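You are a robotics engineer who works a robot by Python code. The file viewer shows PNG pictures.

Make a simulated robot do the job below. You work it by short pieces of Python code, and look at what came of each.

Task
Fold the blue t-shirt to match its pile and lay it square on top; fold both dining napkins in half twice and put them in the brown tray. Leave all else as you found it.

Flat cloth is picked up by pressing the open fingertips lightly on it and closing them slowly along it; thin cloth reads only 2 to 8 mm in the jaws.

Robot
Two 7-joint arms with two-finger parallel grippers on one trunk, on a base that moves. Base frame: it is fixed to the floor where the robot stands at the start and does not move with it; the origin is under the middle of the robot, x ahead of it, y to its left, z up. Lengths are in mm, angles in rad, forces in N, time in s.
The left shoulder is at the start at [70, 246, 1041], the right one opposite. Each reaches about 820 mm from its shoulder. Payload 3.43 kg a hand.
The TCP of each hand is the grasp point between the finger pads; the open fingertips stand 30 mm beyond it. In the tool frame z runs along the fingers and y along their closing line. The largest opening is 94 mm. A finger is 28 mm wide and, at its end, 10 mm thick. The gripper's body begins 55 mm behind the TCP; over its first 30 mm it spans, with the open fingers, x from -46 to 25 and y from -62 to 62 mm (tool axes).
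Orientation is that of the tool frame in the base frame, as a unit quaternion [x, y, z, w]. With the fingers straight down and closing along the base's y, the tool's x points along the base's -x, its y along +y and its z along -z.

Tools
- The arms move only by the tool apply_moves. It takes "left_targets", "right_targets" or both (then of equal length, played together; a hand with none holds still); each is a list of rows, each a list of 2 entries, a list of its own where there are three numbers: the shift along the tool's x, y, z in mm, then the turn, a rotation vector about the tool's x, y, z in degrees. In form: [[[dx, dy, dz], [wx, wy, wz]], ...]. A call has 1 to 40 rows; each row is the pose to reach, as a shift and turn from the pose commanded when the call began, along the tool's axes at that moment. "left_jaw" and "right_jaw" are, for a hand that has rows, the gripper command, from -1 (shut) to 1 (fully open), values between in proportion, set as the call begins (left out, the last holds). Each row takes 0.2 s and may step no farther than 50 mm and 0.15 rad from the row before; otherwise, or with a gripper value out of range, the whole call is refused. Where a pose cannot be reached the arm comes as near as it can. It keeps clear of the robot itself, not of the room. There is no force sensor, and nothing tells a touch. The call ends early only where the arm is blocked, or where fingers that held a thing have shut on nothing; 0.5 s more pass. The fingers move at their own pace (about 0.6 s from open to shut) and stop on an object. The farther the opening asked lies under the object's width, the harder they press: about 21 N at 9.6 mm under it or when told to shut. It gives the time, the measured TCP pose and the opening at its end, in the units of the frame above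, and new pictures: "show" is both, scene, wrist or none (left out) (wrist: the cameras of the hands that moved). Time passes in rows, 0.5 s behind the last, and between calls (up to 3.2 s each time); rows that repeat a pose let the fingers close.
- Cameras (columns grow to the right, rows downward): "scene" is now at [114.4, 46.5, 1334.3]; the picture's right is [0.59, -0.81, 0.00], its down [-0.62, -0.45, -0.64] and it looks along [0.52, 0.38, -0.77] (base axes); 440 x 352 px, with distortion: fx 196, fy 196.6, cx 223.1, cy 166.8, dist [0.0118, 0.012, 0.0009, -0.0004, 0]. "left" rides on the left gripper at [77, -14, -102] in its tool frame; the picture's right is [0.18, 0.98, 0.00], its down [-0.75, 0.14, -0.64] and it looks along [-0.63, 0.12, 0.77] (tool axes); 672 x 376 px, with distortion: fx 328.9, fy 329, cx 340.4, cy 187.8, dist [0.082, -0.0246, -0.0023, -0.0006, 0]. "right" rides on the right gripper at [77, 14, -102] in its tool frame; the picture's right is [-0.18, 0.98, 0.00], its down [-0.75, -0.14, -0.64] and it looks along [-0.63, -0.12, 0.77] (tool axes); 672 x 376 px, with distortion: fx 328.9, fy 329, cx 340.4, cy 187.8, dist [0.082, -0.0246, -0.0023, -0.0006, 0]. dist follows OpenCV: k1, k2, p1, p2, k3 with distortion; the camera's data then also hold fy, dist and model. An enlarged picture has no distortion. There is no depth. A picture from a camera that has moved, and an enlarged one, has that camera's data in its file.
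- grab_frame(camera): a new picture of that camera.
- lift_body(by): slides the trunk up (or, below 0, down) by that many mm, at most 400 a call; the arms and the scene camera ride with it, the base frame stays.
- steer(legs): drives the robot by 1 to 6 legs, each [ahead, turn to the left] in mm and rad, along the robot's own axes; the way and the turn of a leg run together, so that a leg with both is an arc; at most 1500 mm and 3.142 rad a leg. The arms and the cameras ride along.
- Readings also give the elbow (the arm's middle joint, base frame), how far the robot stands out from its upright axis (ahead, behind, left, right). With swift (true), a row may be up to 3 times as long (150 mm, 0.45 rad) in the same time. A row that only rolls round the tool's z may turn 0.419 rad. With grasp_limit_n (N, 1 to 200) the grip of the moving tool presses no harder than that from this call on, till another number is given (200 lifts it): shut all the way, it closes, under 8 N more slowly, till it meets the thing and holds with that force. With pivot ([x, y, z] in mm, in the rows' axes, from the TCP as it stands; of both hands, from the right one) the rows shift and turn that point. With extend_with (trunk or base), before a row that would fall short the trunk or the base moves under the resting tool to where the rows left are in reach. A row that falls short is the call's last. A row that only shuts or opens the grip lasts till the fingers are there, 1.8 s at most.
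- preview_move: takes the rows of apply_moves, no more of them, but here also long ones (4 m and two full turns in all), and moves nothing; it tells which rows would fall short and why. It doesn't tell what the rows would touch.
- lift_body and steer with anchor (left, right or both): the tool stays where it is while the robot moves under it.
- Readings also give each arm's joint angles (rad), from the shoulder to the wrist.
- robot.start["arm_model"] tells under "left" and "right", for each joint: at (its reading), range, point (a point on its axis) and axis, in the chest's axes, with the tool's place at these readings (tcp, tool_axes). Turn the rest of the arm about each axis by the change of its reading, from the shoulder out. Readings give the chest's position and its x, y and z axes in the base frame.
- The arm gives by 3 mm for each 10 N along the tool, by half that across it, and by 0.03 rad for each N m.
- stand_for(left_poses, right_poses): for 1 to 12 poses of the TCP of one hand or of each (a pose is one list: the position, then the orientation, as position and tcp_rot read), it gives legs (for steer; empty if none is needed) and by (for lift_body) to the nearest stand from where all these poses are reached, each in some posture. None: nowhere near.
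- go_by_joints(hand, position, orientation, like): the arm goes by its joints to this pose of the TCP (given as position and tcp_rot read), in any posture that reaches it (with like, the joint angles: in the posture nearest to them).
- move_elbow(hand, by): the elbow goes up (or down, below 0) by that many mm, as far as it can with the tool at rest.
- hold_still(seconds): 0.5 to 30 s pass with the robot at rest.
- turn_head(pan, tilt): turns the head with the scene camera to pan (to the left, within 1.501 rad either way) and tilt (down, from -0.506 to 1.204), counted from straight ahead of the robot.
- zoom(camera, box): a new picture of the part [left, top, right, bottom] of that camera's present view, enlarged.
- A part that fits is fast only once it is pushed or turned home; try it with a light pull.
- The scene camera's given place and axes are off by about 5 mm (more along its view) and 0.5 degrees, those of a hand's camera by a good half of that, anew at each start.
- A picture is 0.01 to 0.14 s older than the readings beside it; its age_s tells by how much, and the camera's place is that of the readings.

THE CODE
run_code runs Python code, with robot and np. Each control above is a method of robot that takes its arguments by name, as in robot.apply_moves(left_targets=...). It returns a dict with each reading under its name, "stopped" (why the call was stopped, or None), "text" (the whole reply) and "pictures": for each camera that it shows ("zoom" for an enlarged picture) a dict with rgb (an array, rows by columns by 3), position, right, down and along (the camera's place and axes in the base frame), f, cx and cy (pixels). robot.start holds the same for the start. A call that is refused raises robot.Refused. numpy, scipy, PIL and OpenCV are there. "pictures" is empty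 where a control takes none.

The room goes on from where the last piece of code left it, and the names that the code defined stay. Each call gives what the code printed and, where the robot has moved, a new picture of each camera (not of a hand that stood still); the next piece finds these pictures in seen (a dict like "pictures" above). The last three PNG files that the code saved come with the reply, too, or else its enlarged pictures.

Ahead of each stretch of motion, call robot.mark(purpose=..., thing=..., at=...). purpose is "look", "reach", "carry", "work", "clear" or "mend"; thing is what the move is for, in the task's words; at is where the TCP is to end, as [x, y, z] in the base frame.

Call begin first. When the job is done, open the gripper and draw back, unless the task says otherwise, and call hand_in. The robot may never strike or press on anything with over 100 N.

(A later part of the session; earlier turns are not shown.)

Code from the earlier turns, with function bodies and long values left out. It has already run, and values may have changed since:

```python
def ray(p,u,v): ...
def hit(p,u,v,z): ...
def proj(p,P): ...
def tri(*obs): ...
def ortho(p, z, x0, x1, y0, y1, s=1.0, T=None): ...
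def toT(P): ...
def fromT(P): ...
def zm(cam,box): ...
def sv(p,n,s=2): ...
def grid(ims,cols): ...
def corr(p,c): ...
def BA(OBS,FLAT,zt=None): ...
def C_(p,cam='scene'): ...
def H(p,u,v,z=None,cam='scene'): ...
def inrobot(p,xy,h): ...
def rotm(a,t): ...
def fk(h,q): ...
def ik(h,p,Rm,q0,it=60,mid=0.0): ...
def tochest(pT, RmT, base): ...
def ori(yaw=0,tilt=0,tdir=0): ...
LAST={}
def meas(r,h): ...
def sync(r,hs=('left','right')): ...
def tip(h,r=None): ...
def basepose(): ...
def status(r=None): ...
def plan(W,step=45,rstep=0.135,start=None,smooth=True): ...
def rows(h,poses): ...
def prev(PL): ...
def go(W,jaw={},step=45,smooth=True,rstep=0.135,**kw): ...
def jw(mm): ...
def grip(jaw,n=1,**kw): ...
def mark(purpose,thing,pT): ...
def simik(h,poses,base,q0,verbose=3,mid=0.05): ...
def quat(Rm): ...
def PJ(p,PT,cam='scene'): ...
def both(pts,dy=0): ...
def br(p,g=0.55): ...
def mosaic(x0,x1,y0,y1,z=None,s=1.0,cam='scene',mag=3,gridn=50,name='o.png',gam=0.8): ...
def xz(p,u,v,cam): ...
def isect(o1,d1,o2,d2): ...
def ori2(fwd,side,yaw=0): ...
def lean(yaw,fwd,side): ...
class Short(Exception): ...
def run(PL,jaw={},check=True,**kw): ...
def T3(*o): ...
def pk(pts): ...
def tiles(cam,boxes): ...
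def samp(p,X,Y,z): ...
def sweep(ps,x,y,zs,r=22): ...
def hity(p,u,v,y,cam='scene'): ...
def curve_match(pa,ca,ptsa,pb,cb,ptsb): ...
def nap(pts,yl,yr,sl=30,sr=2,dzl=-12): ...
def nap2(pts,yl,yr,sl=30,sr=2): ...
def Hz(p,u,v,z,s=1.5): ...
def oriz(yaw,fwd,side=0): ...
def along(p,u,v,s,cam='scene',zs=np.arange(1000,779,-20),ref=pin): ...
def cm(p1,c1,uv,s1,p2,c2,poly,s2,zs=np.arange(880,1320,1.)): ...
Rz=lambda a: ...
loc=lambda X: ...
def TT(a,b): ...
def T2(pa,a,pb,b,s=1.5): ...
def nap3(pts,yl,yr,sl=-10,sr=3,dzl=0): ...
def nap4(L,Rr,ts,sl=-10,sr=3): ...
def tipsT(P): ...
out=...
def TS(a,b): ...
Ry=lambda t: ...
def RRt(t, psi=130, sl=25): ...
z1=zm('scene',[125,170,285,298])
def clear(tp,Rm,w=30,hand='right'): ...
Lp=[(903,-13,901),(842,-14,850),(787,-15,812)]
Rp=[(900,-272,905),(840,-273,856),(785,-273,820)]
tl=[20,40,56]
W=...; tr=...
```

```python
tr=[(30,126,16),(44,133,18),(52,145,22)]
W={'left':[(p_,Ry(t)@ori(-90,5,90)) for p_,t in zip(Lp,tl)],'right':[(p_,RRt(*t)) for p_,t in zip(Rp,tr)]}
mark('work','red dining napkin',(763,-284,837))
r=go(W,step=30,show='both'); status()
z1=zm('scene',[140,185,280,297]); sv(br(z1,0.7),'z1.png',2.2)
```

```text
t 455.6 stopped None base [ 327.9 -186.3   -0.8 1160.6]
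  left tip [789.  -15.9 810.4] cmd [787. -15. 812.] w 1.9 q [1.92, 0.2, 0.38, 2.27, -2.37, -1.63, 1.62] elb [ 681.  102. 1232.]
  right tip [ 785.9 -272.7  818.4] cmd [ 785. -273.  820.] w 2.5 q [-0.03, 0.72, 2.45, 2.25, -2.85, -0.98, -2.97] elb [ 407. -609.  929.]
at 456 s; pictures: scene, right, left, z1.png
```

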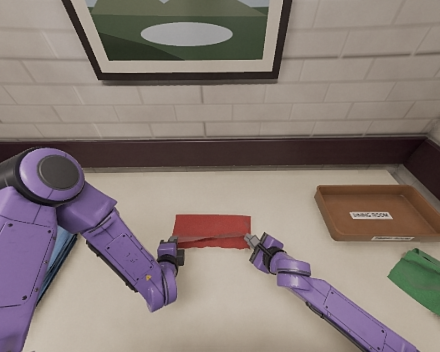

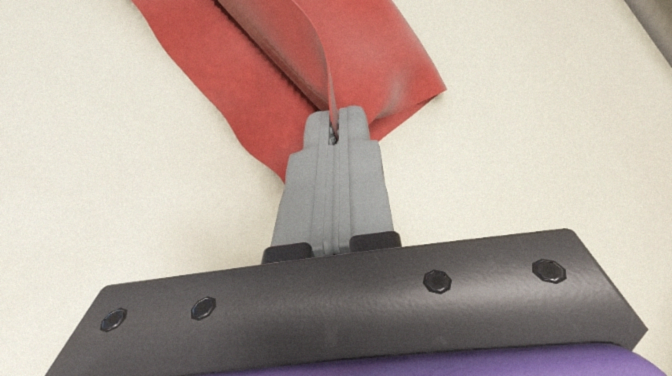

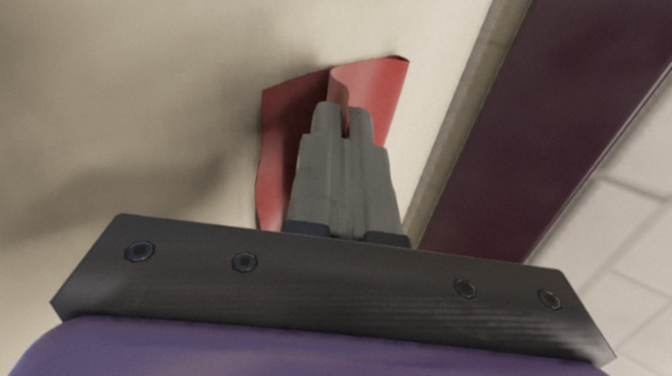

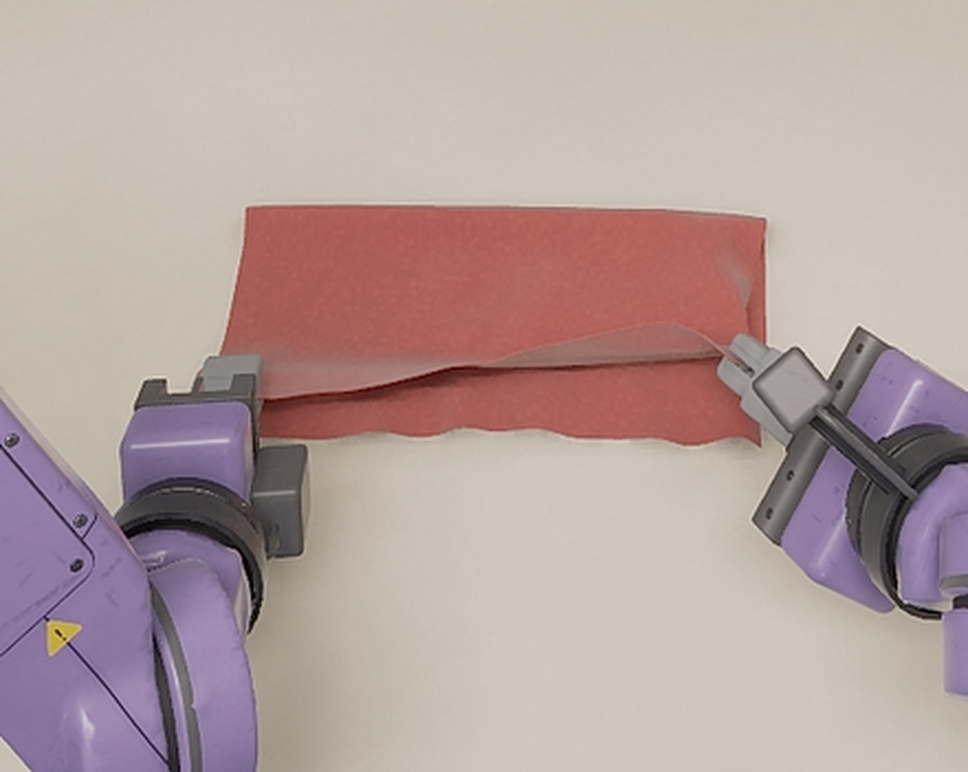

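```python
print(Hz(z1,247,207,785,2.2),Hz(z1,767,218,785,2.2),Hz(z1,500,207,785,2.2),Hz(z1,760,447,783,2.2),Hz(z1,500,430,783,2.2),np.round(H(seen['left'],263,90,782,'left')))
Lq=[((773,-15,820),Ry(54)@ori(-90,5,90)),((752,-10,838),Ry(48)@ori(-90,0,90)),((745,10,882),Ry(33)@ori(-90,8,-90))]
Rq=[((771,-281,829),RRt(48,135,20)),((758,-290,850),RRt(40,115,15)),((755,-300,890),RRt(28,85,8))]
W={'left':Lq,'right':Rq}
prev(plan(W,step=[15,25,40]))
```

```text
[902.   0. 785.] [ 889. -299.  785.] [ 899. -146.  785.] [ 758. -280.  783.] [ 769. -149.  783.] [768.  -2. 782.]
10 rows: left hand would fall short: row 8, 9, 10 (row 8: joint 4 at its end (1 is at the shoulder); short by 8.0 mm and 0.035 rad; the last pose is in reach with the trunk moved by 50.0 mm; with extend_with the robot looks for a place from which the rows are in reach)
at 456 s; pictures: scene
```

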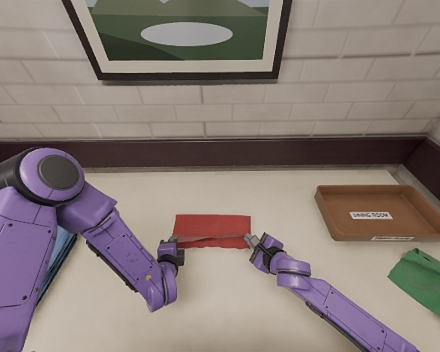

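```python
Lq=[((773,-15,820),Ry(54)@ori(-90,5,90)),((755,-10,838),Ry(46)@ori(-90,0,90)),((765,25,885),Ry(28)@ori(-90,12,-90))]
Rq=[((771,-281,829),RRt(48,135,20)),((760,-292,852),RRt(38,112,14)),((768,-310,900),RRt(24,75,6))]
W={'left':Lq,'right':Rq}
pv=prev(plan(W,step=[15,25,40]))
if 'every row is in reach' in pv['text']:
    mark('clear','red dining napkin',(756,-313,927))
    grip({'left':jw(26),'right':jw(34)})
    r=go(W,step=[15,25,40],show='both'); status()
    z1=zm('scene',[155,195,275,291]); sv(br(z1,0.7),'z1.png',2.2)
```

```text
11 rows: every row is in reach
t 459.6 stopped None base [ 328.1 -186.4   -0.8 1161.3]
  left tip [767.7  24.3 883.9] cmd [765.  25. 885.] w 25.7 q [2.61, 0.52, 0.06, 2.42, -2.58, -0.34, 0.8] elb [ 556.  199. 1364.]
  right tip [ 770.4 -310.1  897.8] cmd [ 768. -310.  900.] w 34.4 q [0.58, 0.72, 2.32, 2.3, -1.75, -2.1, -1.11] elb [ 536. -611.  979.]
at 460 s; pictures: scene, right, left, z1.png
```

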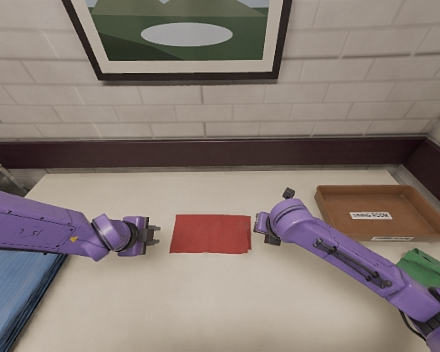

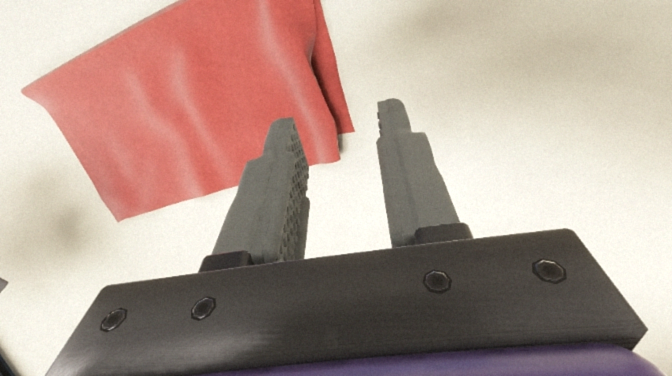

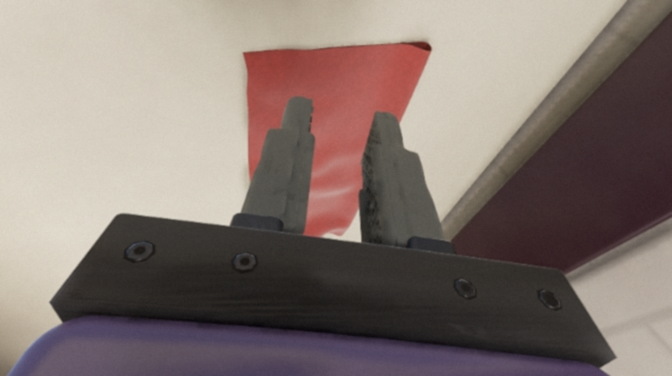

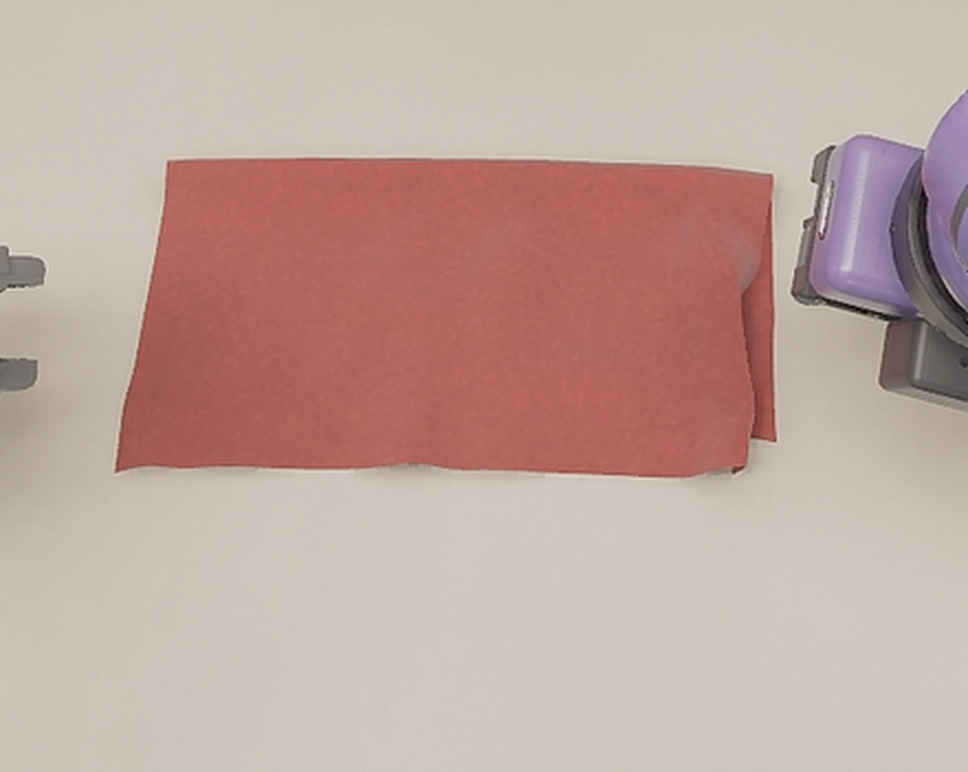

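```python
for uv in [(167,160),(773,175),(115,472),(745,468),(776,441),(140,320)]: print(uv,Hz(z1,*uv,784,2.2))
print(np.round(H(seen['left'],244,52,784,'left')),np.round(H(seen['left'],431,48,786,'left')))
mark('reach','red dining napkin',(612,25,912))
r=robot.steer(legs=[[-140,0]]); sync(r); status()
```

```text
(167, 160) [903.   1. 784.]
(773, 175) [ 889. -299.  784.]
(115, 472) [749.  -1. 784.]
(745, 468) [ 746. -270.  784.]
(776, 441) [ 757. -285.  784.]
(140, 320) [818.   0. 784.]
[752.   3. 784.] [904.  -5. 786.]
t 461.0 stopped None base [ 193.3 -184.8   -0.7 1161.3]
  left tip [631.7  27.1 882.7] cmd [631.7  27.1 882.7] w 25.7 q [2.61, 0.52, 0.06, 2.42, -2.58, -0.34, 0.81] elb [ 418.  201. 1364.]
  right tip [ 635.2 -307.3  896.4] cmd [ 635.2 -307.3  896.4] w 34.4 q [0.58, 0.72, 2.32, 2.3, -1.75, -2.1, -1.11] elb [ 399. -608.  979.]
at 461 s; pictures: scene, right, left
```

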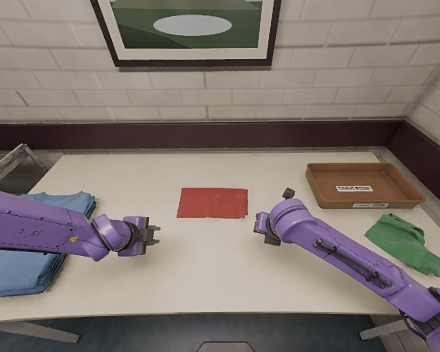

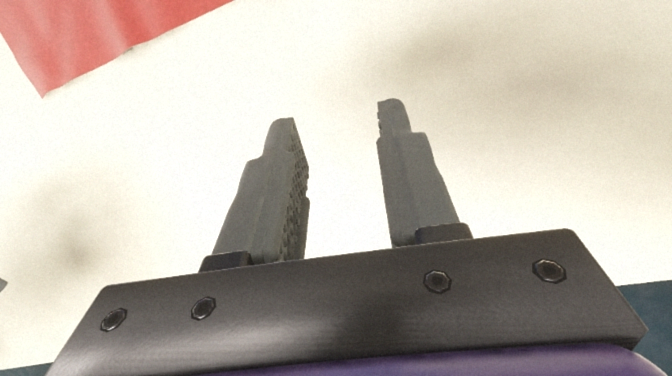

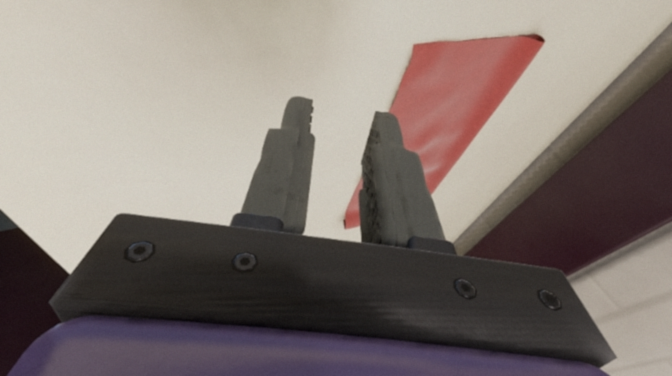

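```python
pe=seen['scene']
print([np.round(H(pe,u,v,780.5)).tolist() for u,v in [(100,317),(200,314),(300,311)]])
WL=[((720,-10,870),ori(-90,15,0)),((800,-45,835),ori(-90,5,0)),((833,-55,806),ori(-90,0,0)),((833,-55,797),ori(-90,0,0))]
WR=[((660,-310,885),ori(120,50,0)),((620,-290,868),ori(90,75,0)),((500,-290,860),ori(90,86,0)),((395,-300,815),ori(90,90,0))]
prev(plan({'left':WL,'right':WR}))
drag=[((765,-30),20),((685,-35),42),((605,-65),64),((535,-105),80),((472,-135),90)]
WD=[((833,-55,797),ori(-90,0,0))]+[((x,y,780.5),ori(-90+a,0,0)) for (x,y),a in drag]
prev(plan({'left':WD}))
prev(plan({'right':WR+[((385,-220,790),ori(90,90,0)),((390,-135,782),ori(90,90,0)),((447,-135,782),ori(90,90,0))]}))
```

```text
[[447.0, 161.0, 781.0], [446.0, -116.0, 780.0], [450.0, -400.0, 780.0]]
17 rows: right hand would fall short: row 15, 16, 17 (row 15: joint 5, 6 at its end (1 is at the shoulder); short by 29.0 mm and 0.035 rad; no clear posture reaches the last pose from here; it does with the base -100.0 mm ahead and 0.0 to the left; it does with the tool turned by [0.192, -0.175, 0.0] rad about the base axes; with extend_with the robot looks for a place from which the rows are in reach)
18 rows: every row is in reach
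23 rows: right hand would fall short: row 15, 16, 17, 18, 19, 20, 21, 22, 23 (row 15: joint 5, 6 at its end (1 is at the shoulder); short by 5.0 mm and 0.017 rad; another posture of the arm reaches the last pose; with extend_with the robot looks for a place from which the rows are in reach)
at 461 s; pictures: scene
```

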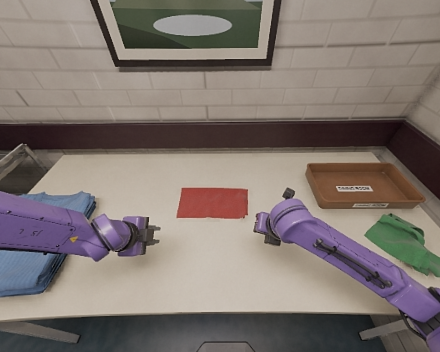

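```python
q0=np.array(LAST['right_joint angles']); bp=basepose(); print(bp,q0)
out=simik('right',WR,bp,q0,verbose=1); print(type(out))
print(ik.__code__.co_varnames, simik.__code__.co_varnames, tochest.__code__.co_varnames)
```

```text
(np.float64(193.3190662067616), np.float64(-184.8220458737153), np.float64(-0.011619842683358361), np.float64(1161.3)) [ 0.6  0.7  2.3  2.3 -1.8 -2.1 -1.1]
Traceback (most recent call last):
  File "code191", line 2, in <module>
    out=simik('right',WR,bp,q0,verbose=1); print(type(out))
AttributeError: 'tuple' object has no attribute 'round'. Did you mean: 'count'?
at 461 s; pictures: none, as the robot has not moved
```

```python
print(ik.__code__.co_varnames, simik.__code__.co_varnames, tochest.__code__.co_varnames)
A_=lambda L:[(np.array(p_,float),Rm) for p_,Rm in L]
out=simik('right',A_(WR),bp,q0,verbose=1); print(type(out))
```

```text
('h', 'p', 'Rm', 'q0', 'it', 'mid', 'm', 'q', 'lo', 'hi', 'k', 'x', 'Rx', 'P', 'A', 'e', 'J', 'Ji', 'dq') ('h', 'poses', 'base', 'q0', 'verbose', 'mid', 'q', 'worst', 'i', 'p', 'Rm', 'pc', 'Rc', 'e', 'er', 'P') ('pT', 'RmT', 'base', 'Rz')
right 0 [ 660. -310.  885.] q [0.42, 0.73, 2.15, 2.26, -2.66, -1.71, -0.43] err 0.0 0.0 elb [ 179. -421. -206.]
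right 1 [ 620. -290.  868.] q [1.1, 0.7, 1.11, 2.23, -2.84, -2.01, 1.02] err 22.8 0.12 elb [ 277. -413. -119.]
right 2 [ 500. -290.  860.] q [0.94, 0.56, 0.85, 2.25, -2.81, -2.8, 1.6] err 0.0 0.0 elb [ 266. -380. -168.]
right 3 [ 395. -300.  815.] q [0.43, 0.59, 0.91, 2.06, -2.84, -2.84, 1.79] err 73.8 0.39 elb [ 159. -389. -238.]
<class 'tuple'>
at 461 s; pictures: none, as the robot has not moved
```

```python
pc,Rc=tochest(np.array([447,-135,782.]),ori(90,80,0),bp)
o=ik('right',pc,Rc,q0); print([np.shape(x) for x in o])
rng_=np.array(robot.start['arm_model']['right']['range'])
def sols(h,tp,Rm,base,n=40,seed=0):
    rs=np.random.RandomState(seed); pc,Rc=tochest(np.array(tp,float),Rm,base); out=[]
    rg=np.array(robot.start['arm_model'][h]['range'])
    for i in range(n):
        qi=rs.uniform(rg[:,0]+.3,rg[:,1]-.3)
        o=ik(h,pc,Rc,qi,it=120,mid=0.05); o=ik(h,pc,Rc,o[0],it=30,mid=0.0)
        if o[1]<2 and o[2]<0.02:
            q=o[0]
            if not any(np.abs(q-s[0]).max()<0.6 for s in out): out.append((q,o[3]))
    return out
for yaw in (90,-90):
    print('yaw',yaw)
    for q,P in sols('right',(447,-135,782),ori(yaw,78,0),bp):
        print(np.round(q,2),'margin',np.round(np.minimum(q-rng_[:,0],rng_[:,1]-q).min(),2),'elb',np.round(P[3]+np.array([bp[0],bp[1],bp[3]])))
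```

```text
[(7,), (), (), (7, 3)]
yaw 90
[-0.9 -0.2  2.4  1.7 -2.7  0.8 -3. ] margin 0.02 elb [  55. -352.  974.]
[-0.2  0.2  1.8  1.7  2.  -1.6  0.5] margin 0.6 elb [ 198. -459.  879.]
[ 0.6  0.   1.   1.7 -2.6 -2.8  1.6] margin 0.07 elb [ 419. -415.  916.]
[ 0.1  0.2  1.5  1.7 -1.9  2.   2.6] margin 0.43 elb [ 280. -465.  873.]
yaw -90
[-0.1  0.2  1.6  1.7  2.2 -1.8 -2.5] margin 0.46 elb [ 238. -465.  873.]
[ 0.1  0.2  1.4  1.7 -1.9  2.  -0.6] margin 0.62 elb [ 295. -464.  874.]
at 461 s; pictures: none, as the robot has not moved
```

```python
def best(h,tp,Rm,base,seeds):
    pc,Rc=tochest(np.array(tp,float),Rm,base); rg=np.array(robot.start['arm_model'][h]['range']); b=None
    for qi in seeds:
        o=ik(h,pc,Rc,np.array(qi,float),it=150,mid=0.08); o=ik(h,pc,Rc,o[0],it=30,mid=0.0)
        if o[1]<2 and o[2]<0.02 and o[0][5]<0 and o[0][4]<0.5:
            m=np.minimum(o[0]-rg[:,0],rg[:,1]-o[0])[[0,2,3,4,5,6]].min()
            if b is None or m>b[0]: b=(round(m,2),np.round(o[0],2),np.round(o[3][3]+np.array([base[0],base[1],base[3]])))
    return b
seeds=[[1.4,.5,.9,2.2,-2.4,-1.7,1.],[.8,.3,1.1,1.8,-2.5,-2.2,1.],[1.,.8,1.2,2.,-2.,-1.5,.5]]
for X in (193,100):
  for a in (0,25,40):
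    for fw in (60,72):
        print(X,a,fw,best('right',(447,-135,782),Rz(a)@ori(90,fw,0),(X,bp[1],bp[2],bp[3]),seeds))
```

```text
193 0 60 (np.float64(0.2), array([ 0.8,  0. ,  1. ,  1.9, -2.3, -2.7,  1.5]), array([ 452., -416.,  941.]))
193 0 72 (np.float64(0.12), array([ 0.7,  0. ,  1. ,  1.8, -2.5, -2.8,  1.6]), array([ 428., -417.,  922.]))
193 25 60 (np.float64(0.42), array([ 1.3, -0.1,  0.7,  2.1, -2.4, -2.2,  1.5]), array([ 528., -369., 1058.]))
193 25 72 (np.float64(0.4), array([ 1.2, -0.2,  0.6,  2. , -2.5, -2.4,  1.6]), array([ 514., -364., 1031.]))
193 40 60 (np.float64(0.2), array([ 1.5, -0.2,  0.6,  2.2, -2.7, -1.9,  1.4]), array([ 538., -356., 1105.]))
193 40 72 (np.float64(0.19), array([ 1.4, -0.3,  0.4,  2.1, -2.7, -2.2,  1.6]), array([ 527., -339., 1081.]))
100 0 60 (np.float64(0.64), array([ 1.3, -0.1,  0.8,  1.8, -2.1, -2.2,  1.6]), array([ 435., -373., 1056.]))
100 0 72 (np.float64(0.38), array([ 1.1, -0.1,  0.8,  1.7, -2.2, -2.5,  1.7]), array([ 417., -374., 1018.]))
100 25 60 (np.float64(0.33), array([ 1.5, -0.1,  0.7,  2. , -2.5, -1.8,  1.4]), array([ 452., -375., 1120.]))
100 25 72 (np.float64(0.31), array([ 1.4, -0.2,  0.6,  1.9, -2.5, -2. ,  1.6]), array([ 443., -355., 1097.]))
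100 40 60 (np.float64(0.04), array([ 1.6, -0.2,  0.5,  2. , -2.8, -1.5,  1.4]), array([ 453., -365., 1159.]))
100 40 72 (np.float64(0.06), array([ 1.6, -0.3,  0.4,  2. , -2.8, -1.8,  1.6]), array([ 444., -336., 1136.]))
at 461 s; pictures: none, as the robot has not moved
```

```python
RS=lambda t,sl=18:Ry(t)@ori(90,sl,90)
WR=[((640,-310,895),ori(135,28,0)),((625,-305,890),ori(110,34,15)),((600,-300,885),RS(38,14)),((570,-295,875),RS(45))]
WR2=[((480,-250,850),RS(56)),((400,-190,822),RS(63)),((385,-158,806),RS(65)),((446,-135,782),RS(65))]
prev(plan({'left':WL,'right':WR}))
prev(plan({'right':WR+WR2}))
```

```text
12 rows: right hand would fall short: row 11, 12 (row 11: joint 4 at its end (1 is at the shoulder); short by 9.0 mm and 0.052 rad; the last pose is in reach with the trunk moved by 50.0 mm; with extend_with the robot looks for a place from which the rows are in reach)
19 rows: right hand would fall short: row 11, 12, 13, 14, 15, 16, 17, 18, 19 (row 11: joint 4 at its end (1 is at the shoulder); short by 25.0 mm and 0.105 rad; another posture of the arm reaches the last pose; with extend_with the robot looks for a place from which the rows are in reach)
at 461 s; pictures: scene
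```

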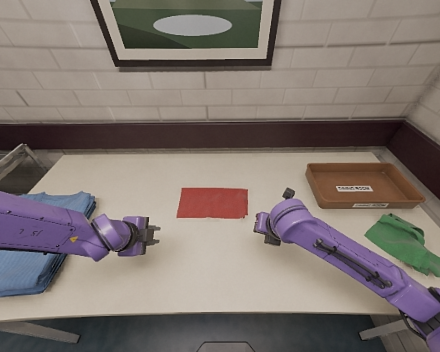

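```python
WR=[((645,-310,895),ori(135,28,0)),((650,-305,890),ori(110,32,15)),((655,-300,882),RS(36,14)),((655,-295,872),RS(42))]
WR2=[((570,-175,850),RS(55)),((440,-145,845),RS(62)),((390,-152,815),RS(65)),((392,-152,803),RS(65)),((446,-135,782),RS(65))]
prev(plan({'left':WL,'right':WR}))
prev(plan({'right':WR+WR2}))
for p_,Rm in WR2: print(round(clear(p_,Rm,34)[:,2].min()),end=' ')
```

```text
11 rows: every row is in reach
21 rows: right hand would fall short: row 16, 17, 18, 19, 20 (row 16: the arm would meet the robot's body; short by 6.0 mm and 0.0 rad; another posture of the arm reaches the last pose; with extend_with the robot looks for a place from which the rows are in reach)
825 819 789 777 756
at 461 s; pictures: scene
```

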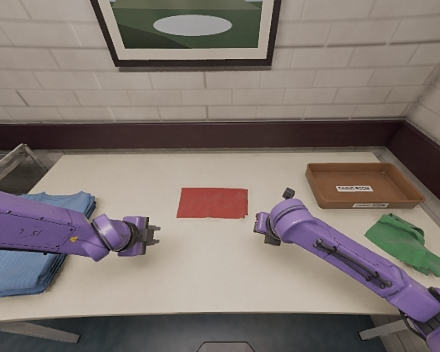

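```python
mark('reach','red dining napkin',(833,-55,827))
r=go({'left':WL,'right':WR},jaw={'left':jw(80)},step=[45,45,30,12],show='both'); status()
p=r['pictures']['left']
```

```text
t 465.2 stopped None base [ 190.6 -184.9   -0.6 1161.5]
  left tip [831.5 -55.1 798.4] cmd [833. -55. 797.] w 80.6 q [1.67, 0.09, 0.68, 0.82, -0.48, -1.23, -0.75] elb [ 554.   65. 1167.]
  right tip [ 653.2 -295.3  873.3] cmd [ 655. -295.  872.] w 34.4 q [0.51, 0.99, 2.15, 2.36, -2.38, -1.28, -0.06] elb [ 357. -660. 1012.]
at 465 s; pictures: scene, right, left
```

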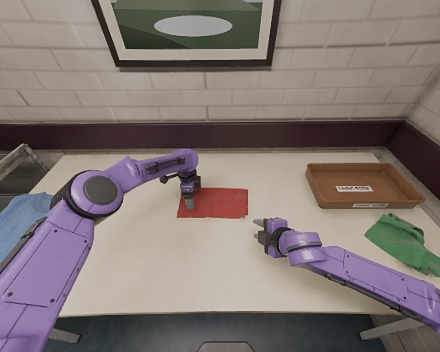

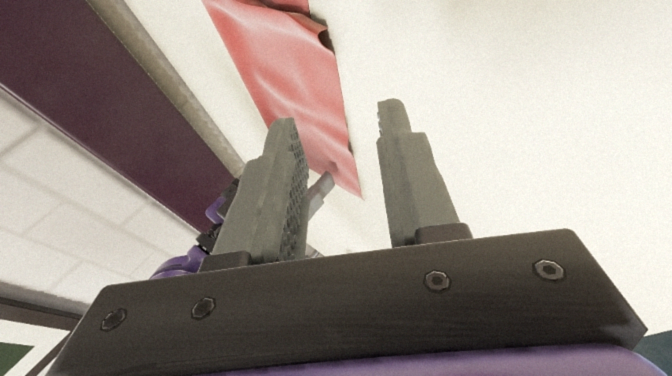

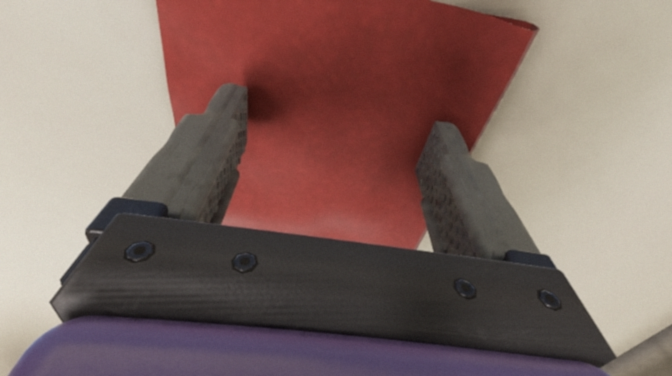

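```python
mark('work','red dining napkin',(685,-35,810))
r=go({'left':[((833,-55,778.4),None)]},step=7); status()
ZD=778.4
r=go({'left':[((x,y,ZD),ori(-90+a,0,0)) for (x,y),a in drag[:2]]},step=22,show='both'); status()
z1=zm('scene',[130,165,280,285]); sv(br(z1,0.7),'z1.png',2)
```

```text
t 466.7 stopped None base [ 190.2 -185.    -0.6 1161.5]
  left tip [831.2 -55.  782. ] cmd [833.  -55.  778.4] w 79.7 q [1.62, 0.07, 0.68, 0.76, -0.47, -1.23, -0.77] elb [ 554.   60. 1152.]
  right tip [ 652.6 -295.6  873.4] cmd [ 655. -295.  872.] w 34.4 q [0.51, 0.99, 2.15, 2.36, -2.38, -1.28, -0.06] elb [ 357. -661. 1013.]
t 468.6 stopped None base [ 189.8 -185.    -0.6 1161.3]
  left tip [683.2 -35.1 781.9] cmd [685.  -35.  778.4] w 79.4 q [2.08, 0.12, 0.35, 1.69, -0.6, -0.63, 0.08] elb [ 529.   83. 1276.]
  right tip [ 652.3 -295.6  873.6] cmd [ 655. -295.  872.] w 34.4 q [0.51, 0.99, 2.15, 2.36, -2.38, -1.28, -0.06] elb [ 357. -662. 1012.]
at 469 s; pictures: scene, left, z1.png
```

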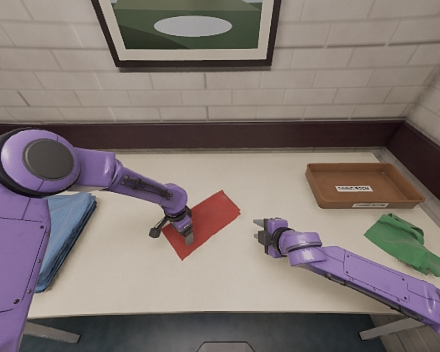

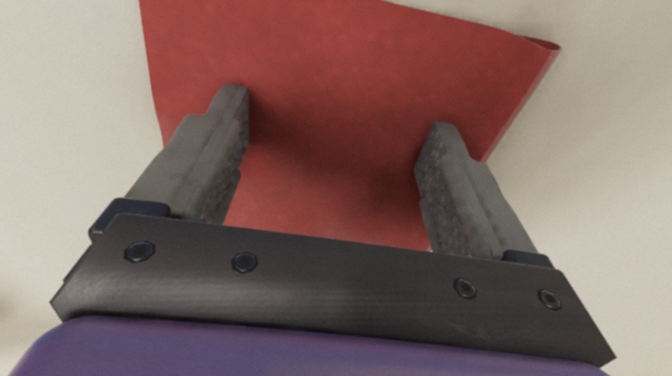

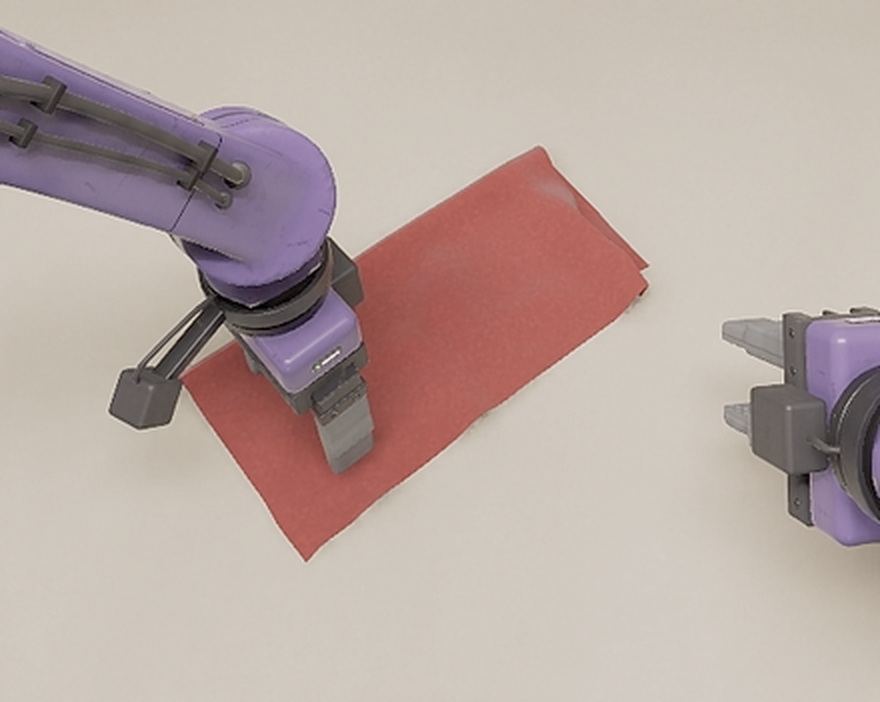

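```python
ZD=779.2
mark('work','red dining napkin',(471,-135,810))
r=go({'left':[((x,y,ZD),ori(-90+a,0,0)) for (x,y),a in [((605,-65),64),((535,-103),80),((472,-130),90)]]},step=26,show='both'); status()
z1=zm('scene',[140,205,290,345]); sv(br(z1,0.7),'z1.png',2)
```

```text
t 471.5 stopped None base [ 190.4 -184.8   -0.6 1161.2]
  left tip [ 469.7 -129.6  781.7] cmd [ 472.  -130.   779.2] w 79.4 q [2.22, -0.17, 0.6, 2.26, -1.45, -0.43, 2.19] elb [ 501.   -8. 1313.]
  right tip [ 652.8 -295.5  873.4] cmd [ 655. -295.  872.] w 34.4 q [0.51, 0.99, 2.15, 2.36, -2.38, -1.28, -0.06] elb [ 357. -662. 1012.]
at 472 s; pictures: scene, left, z1.png
```

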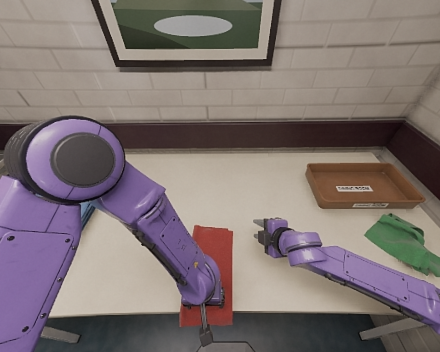

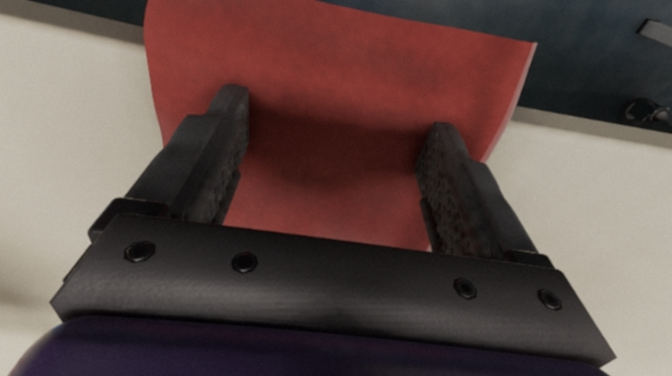

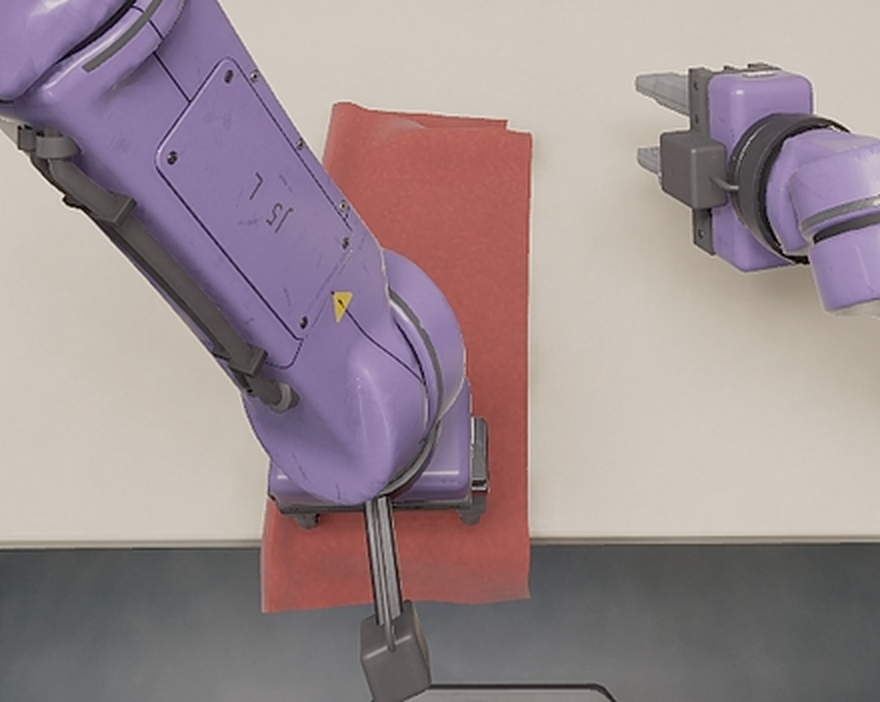

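```python
pl=seen['left']
print('edge L',np.round(H(pl,60,12,780.5,'left')),np.round(H(pl,100,36,780.5,'left')),np.round(H(pl,600,122,780.5,'left')),np.round(H(pl,600,141,780.5,'left')))
print('corner',T3((pl,'left',536,44),(z1,'scene',262/2,611/2)))
for uv in [(100,541),(100,548),(700,535),(700,541),(528,596),(262,611),(400,604),(531,133),(335,103),(528,530),(262,535)]: print(uv,Hz(z1,*uv,781,2))
mark('clear','red dining napkin',(470,-130,880))
r=robot.lift_body(by=70); sync(r); status()
WLp=[((500,-60,900),ori(-20,5,-90)),((580,40,970),ori(-65,35,-90)),((650,95,1030),ori(-90,85,-90))]
WR2=[((610,-250,905),RS(48)),((520,-175,870),RS(57)),((400,-156,822),RS(65))]
prev(plan({'left':WLp}))
prev(plan({'left':WLp,'right':WR2}))
prev(plan({'right':WR2+[((392,-154,803),RS(65)),((446,-135,782),RS(65))]}))
```

```text
edge L [ 444. -235.  780.] [ 449. -224.  780.] [445. -19. 780.] [454. -13. 780.]
corner (array([419.5, -63.3, 778.2]), [1.1, 1.1])
(100, 541) [450.  31. 781.]
(100, 548) [447.  30. 781.]
(700, 535) [ 448. -304.  781.]
(700, 541) [ 446. -303.  781.]
(528, 596) [ 422. -206.  781.]
(262, 611) [418. -64. 781.]
(400, 604) [ 420. -137.  781.]
(531, 133) [ 692. -221.  781.]
(335, 103) [719. -75. 781.]
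(528, 530) [ 452. -208.  781.]
(262, 535) [452. -59. 781.]
t 473.2 stopped None base [ 190.8 -185.1   -0.6 1230.4]
  left tip [ 470.5 -130.3  849.9] cmd [ 470.5 -130.3  849.9] w 79.7 q [2.22, -0.17, 0.6, 2.26, -1.44, -0.44, 2.19] elb [ 502.   -8. 1381.]
  right tip [ 653.1 -295.7  943.4] cmd [ 653.1 -295.7  943.4] w 34.4 q [0.51, 0.99, 2.16, 2.36, -2.38, -1.28, -0.07] elb [ 357. -661. 1081.]
17 rows: every row is in reach
17 rows: every row is in reach
10 rows: every row is in reach
at 473 s; pictures: scene, right, left
```

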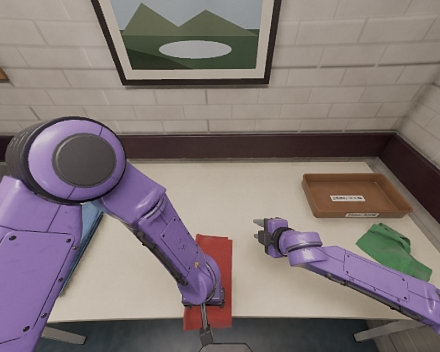

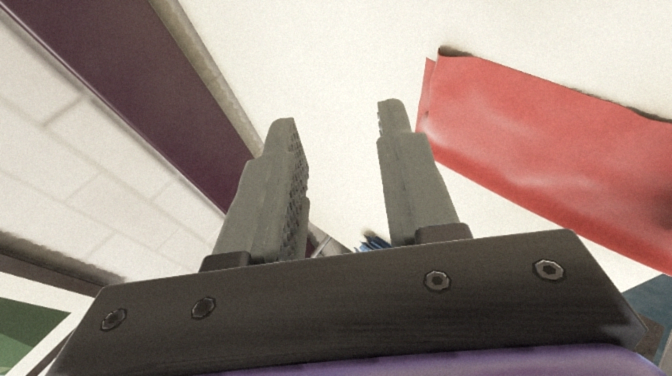

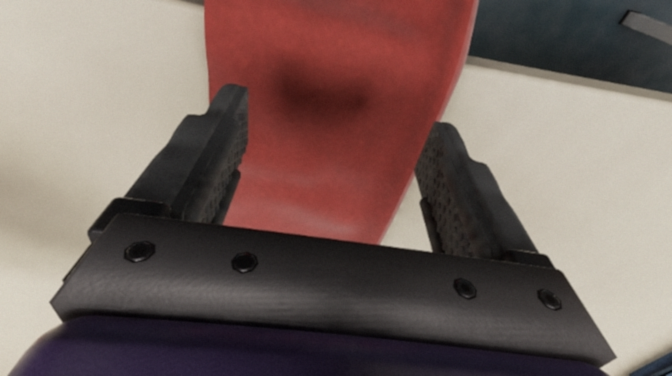

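```python
WLp=[((495,-65,895),ori(-18,5,-90)),((560,20,950),ori(-50,25,-90)),((620,75,1005),ori(-80,60,-90)),((650,95,1030),ori(-90,85,-90))]
WR2=[((620,-265,915),RS(46)),((520,-178,875),RS(56)),((425,-157,846),RS(63)),((398,-149,788),RS(65))]
mark('reach','red dining napkin',(372,-158,800))
r=go({'left':WLp,'right':WR2},jaw={'right':jw(66),'left':jw(38)},show='both'); status()
z1=zm('scene',[160,270,260,350]); sv(br(z1,0.7),'z1.png',2)
```

```text
t 477.5 stopped None base [ 190.4 -184.6   -0.6 1231.2]
  left tip [ 650.3   94.7 1030.7] cmd [ 650.   95. 1030.] w 38.1 q [1.93, 1.23, 0.56, 1.5, 0.72, -1.67, -1.71] elb [ 380.  327. 1248.]
  right tip [ 398.4 -149.1  786.8] cmd [ 398. -149.  788.] w 66.3 q [0.8, -0.03, 0.62, 1.87, -2.62, -2.51, 1.72] elb [ 447. -408. 1012.]
at 478 s; pictures: scene, right, left, z1.png
```

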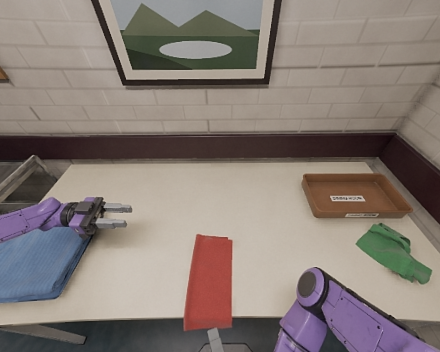

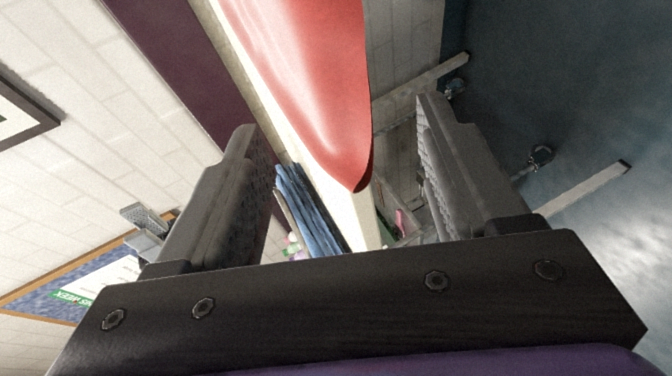

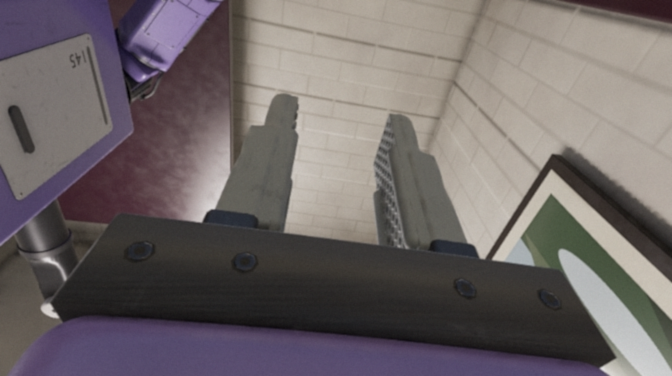

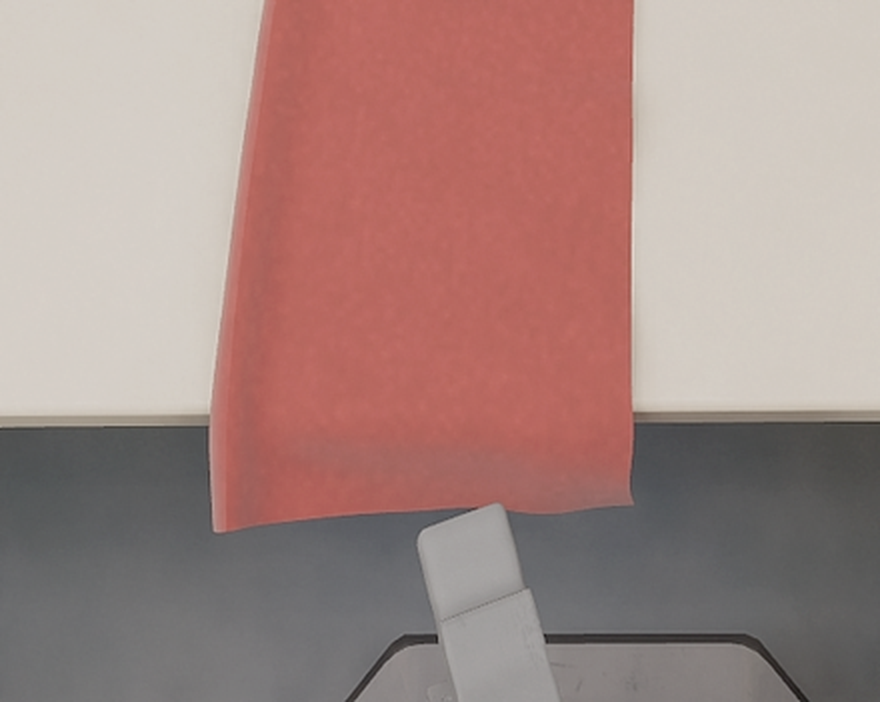

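```python
zr=zm('right',[260,0,440,260]); sv(br(zr,0.8),'zr.png',1.6)
pr=robot.grab_frame(camera='right')['pictures']['right']
End=[(362,0),(366,50),(370,100),(372,135),(368,160),(353,192)]
for uv in [(216,531),(300,517),(400,512),(550,512)]: print(cm(z1,'scene',uv,2,pr,'right',End,1,zs=np.arange(740,800,.25)))
for uv in [(330,210),(352,252),(375,210),(383,245)]:
    c=toT(np.array(pr['position'])); X=H(pr,*uv,780.5,'right'); dd_=(X-c)/np.linalg.norm(X-c)
    print(uv,np.round(X),np.round(c+dd_*(447-c[0])/dd_[0]))
```

```text
(np.float64(1.0287614396221039), array([417., -66., 783.]), array([353., 192.]))
(np.float64(0.23471745457106521), array([423., -92., 764.]), array([369., 152.]))
(np.float64(0.2796118258651409), array([ 425., -126.,  758.]), array([370., 108.]))
(np.float64(0.6453081355175279), array([ 424., -179.,  755.]), array([363.,  16.]))
(330, 210) [620. 289. 780.] [447. -10. 800.]
(352, 252) [561. 382. 780.] [447. 101. 796.]
(375, 210) [390. -81. 780.] [447.  34. 758.]
(383, 245) [388. -28. 780.] [447. 131. 757.]
at 478 s; pictures: zr.png
```

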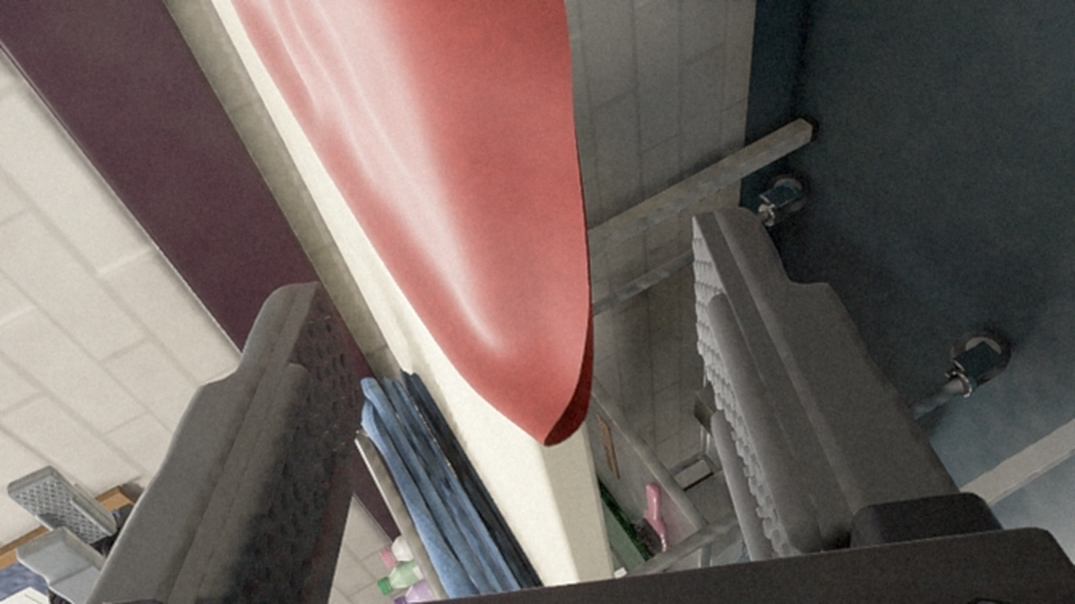

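```python
mark('reach','red dining napkin',(418,-144,795))
r=go({'right':[((408,-146,768),None),((447,-135,767),None),((444,-135,783),None)]},jaw={'right':jw(56)},step=[20,14,9],smooth=False); status()
r=grip({'right':-1},grasp_limit_n=21,show='both'); status()
z1=zm('scene',[160,270,260,350]); sv(br(z1,0.7),'z1.png',2)
zr=zm('right',[260,0,440,220]); sv(br(zr,0.8),'zr.png',1.4)
```

```text
t 479.2 stopped None base [ 190.4 -184.6   -0.6 1230.5]
  left tip [ 650.1   94.6 1030.6] cmd [ 650.   95. 1030.] w 38.1 q [1.94, 1.23, 0.56, 1.51, 0.72, -1.67, -1.7] elb [ 378.  327. 1247.]
  right tip [ 444.6 -135.   782.2] cmd [ 444. -135.  783.] w 56.4 q [0.96, -0.13, 0.59, 1.84, -2.52, -2.36, 1.74] elb [ 477. -380. 1047.]
t 484.4 stopped None base [ 190.4 -184.6   -0.6 1230.5]
  left tip [ 650.1   94.6 1030.6] cmd [ 650.   95. 1030.] w 38.1 q [1.94, 1.23, 0.56, 1.51, 0.72, -1.67, -1.7] elb [ 378.  327. 1247.]
  right tip [ 445.1 -134.6  782.5] cmd [ 444. -135.  783.] w 4.7 q [0.96, -0.13, 0.59, 1.84, -2.52, -2.37, 1.74] elb [ 477. -380. 1047.]
at 484 s; pictures: scene, right, z1.png, zr.png
```

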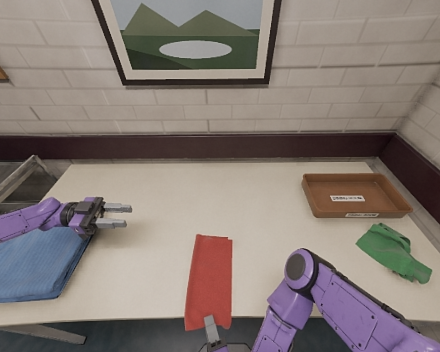

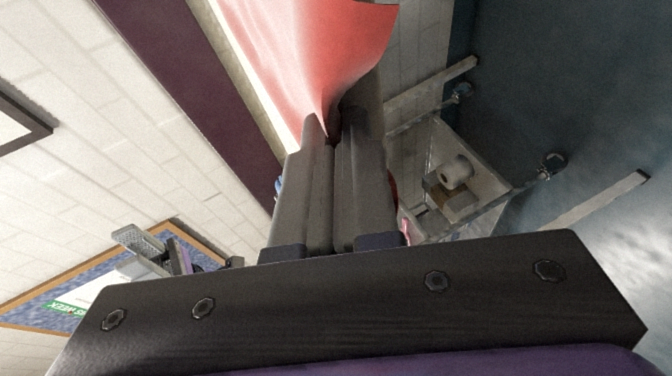

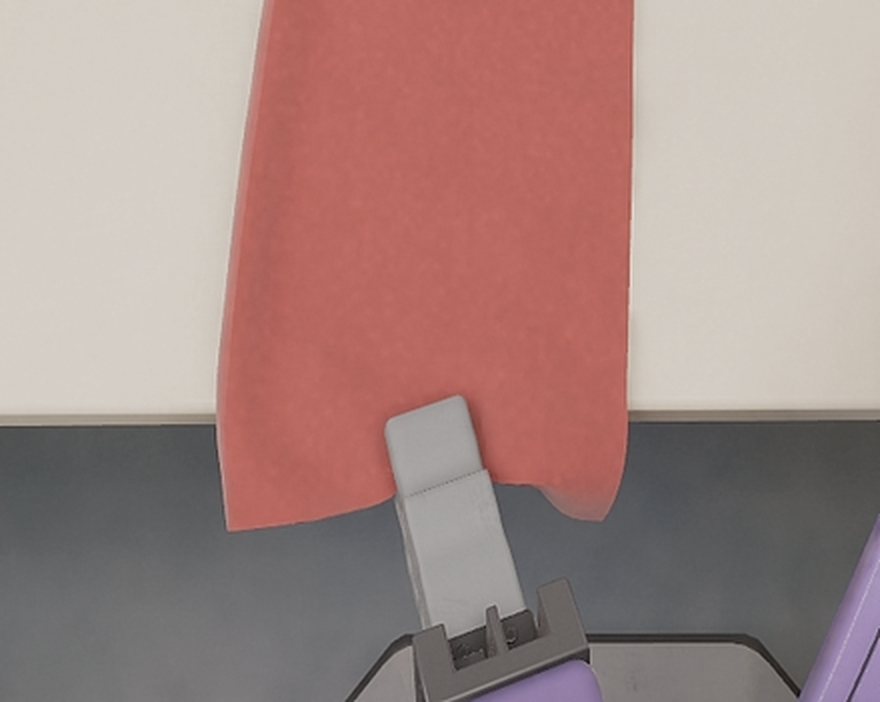

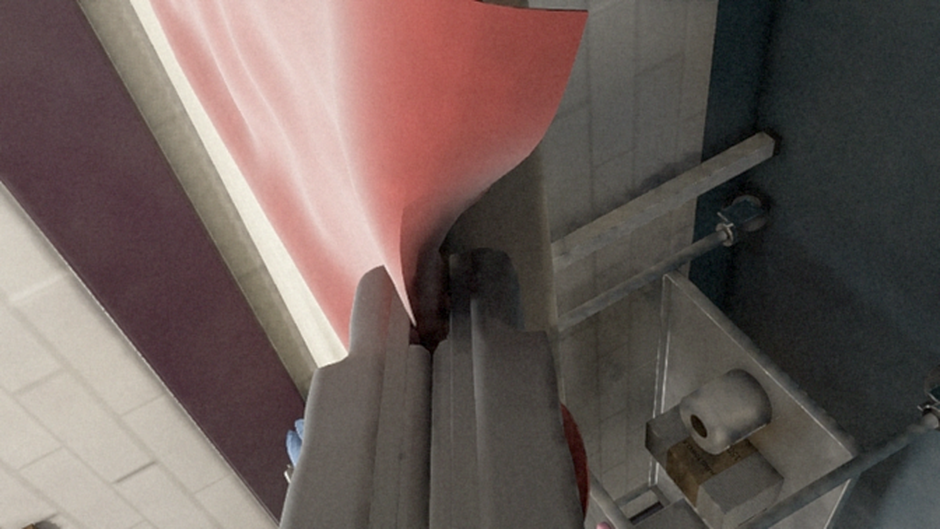

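```python
W={'right':[((425,-141,776),RS(69)),((405,-147,764),RS(76))]}
prev(plan({'right':W['right']+[((447,-135,767),RS(76)),((430,-135,783),RS(76))]}))
mark('mend','red dining napkin',(378,-156,771))
grip({'right':jw(48)})
r=go(W,step=18,show='both'); status()
z1=zm('scene',[160,270,260,350]); sv(br(z1,0.7),'z1.png',2)
zr=zm('right',[260,0,440,260]); sv(br(zr,0.8),'zr.png',1.6)
```

```text
3 rows: every row is in reach
t 486.5 stopped None base [ 190.5 -184.6   -0.6 1230.5]
  left tip [ 650.3   94.5 1030.6] cmd [ 650.   95. 1030.] w 38.1 q [1.94, 1.23, 0.56, 1.51, 0.72, -1.67, -1.7] elb [ 378.  327. 1247.]
  right tip [ 405.8 -147.6  762.6] cmd [ 405. -147.  764.] w 48.0 q [0.7, -0.1, 0.54, 1.62, -2.62, -2.62, 1.84] elb [ 424. -389.  996.]
at 487 s; pictures: scene, right, z1.png, zr.png
```

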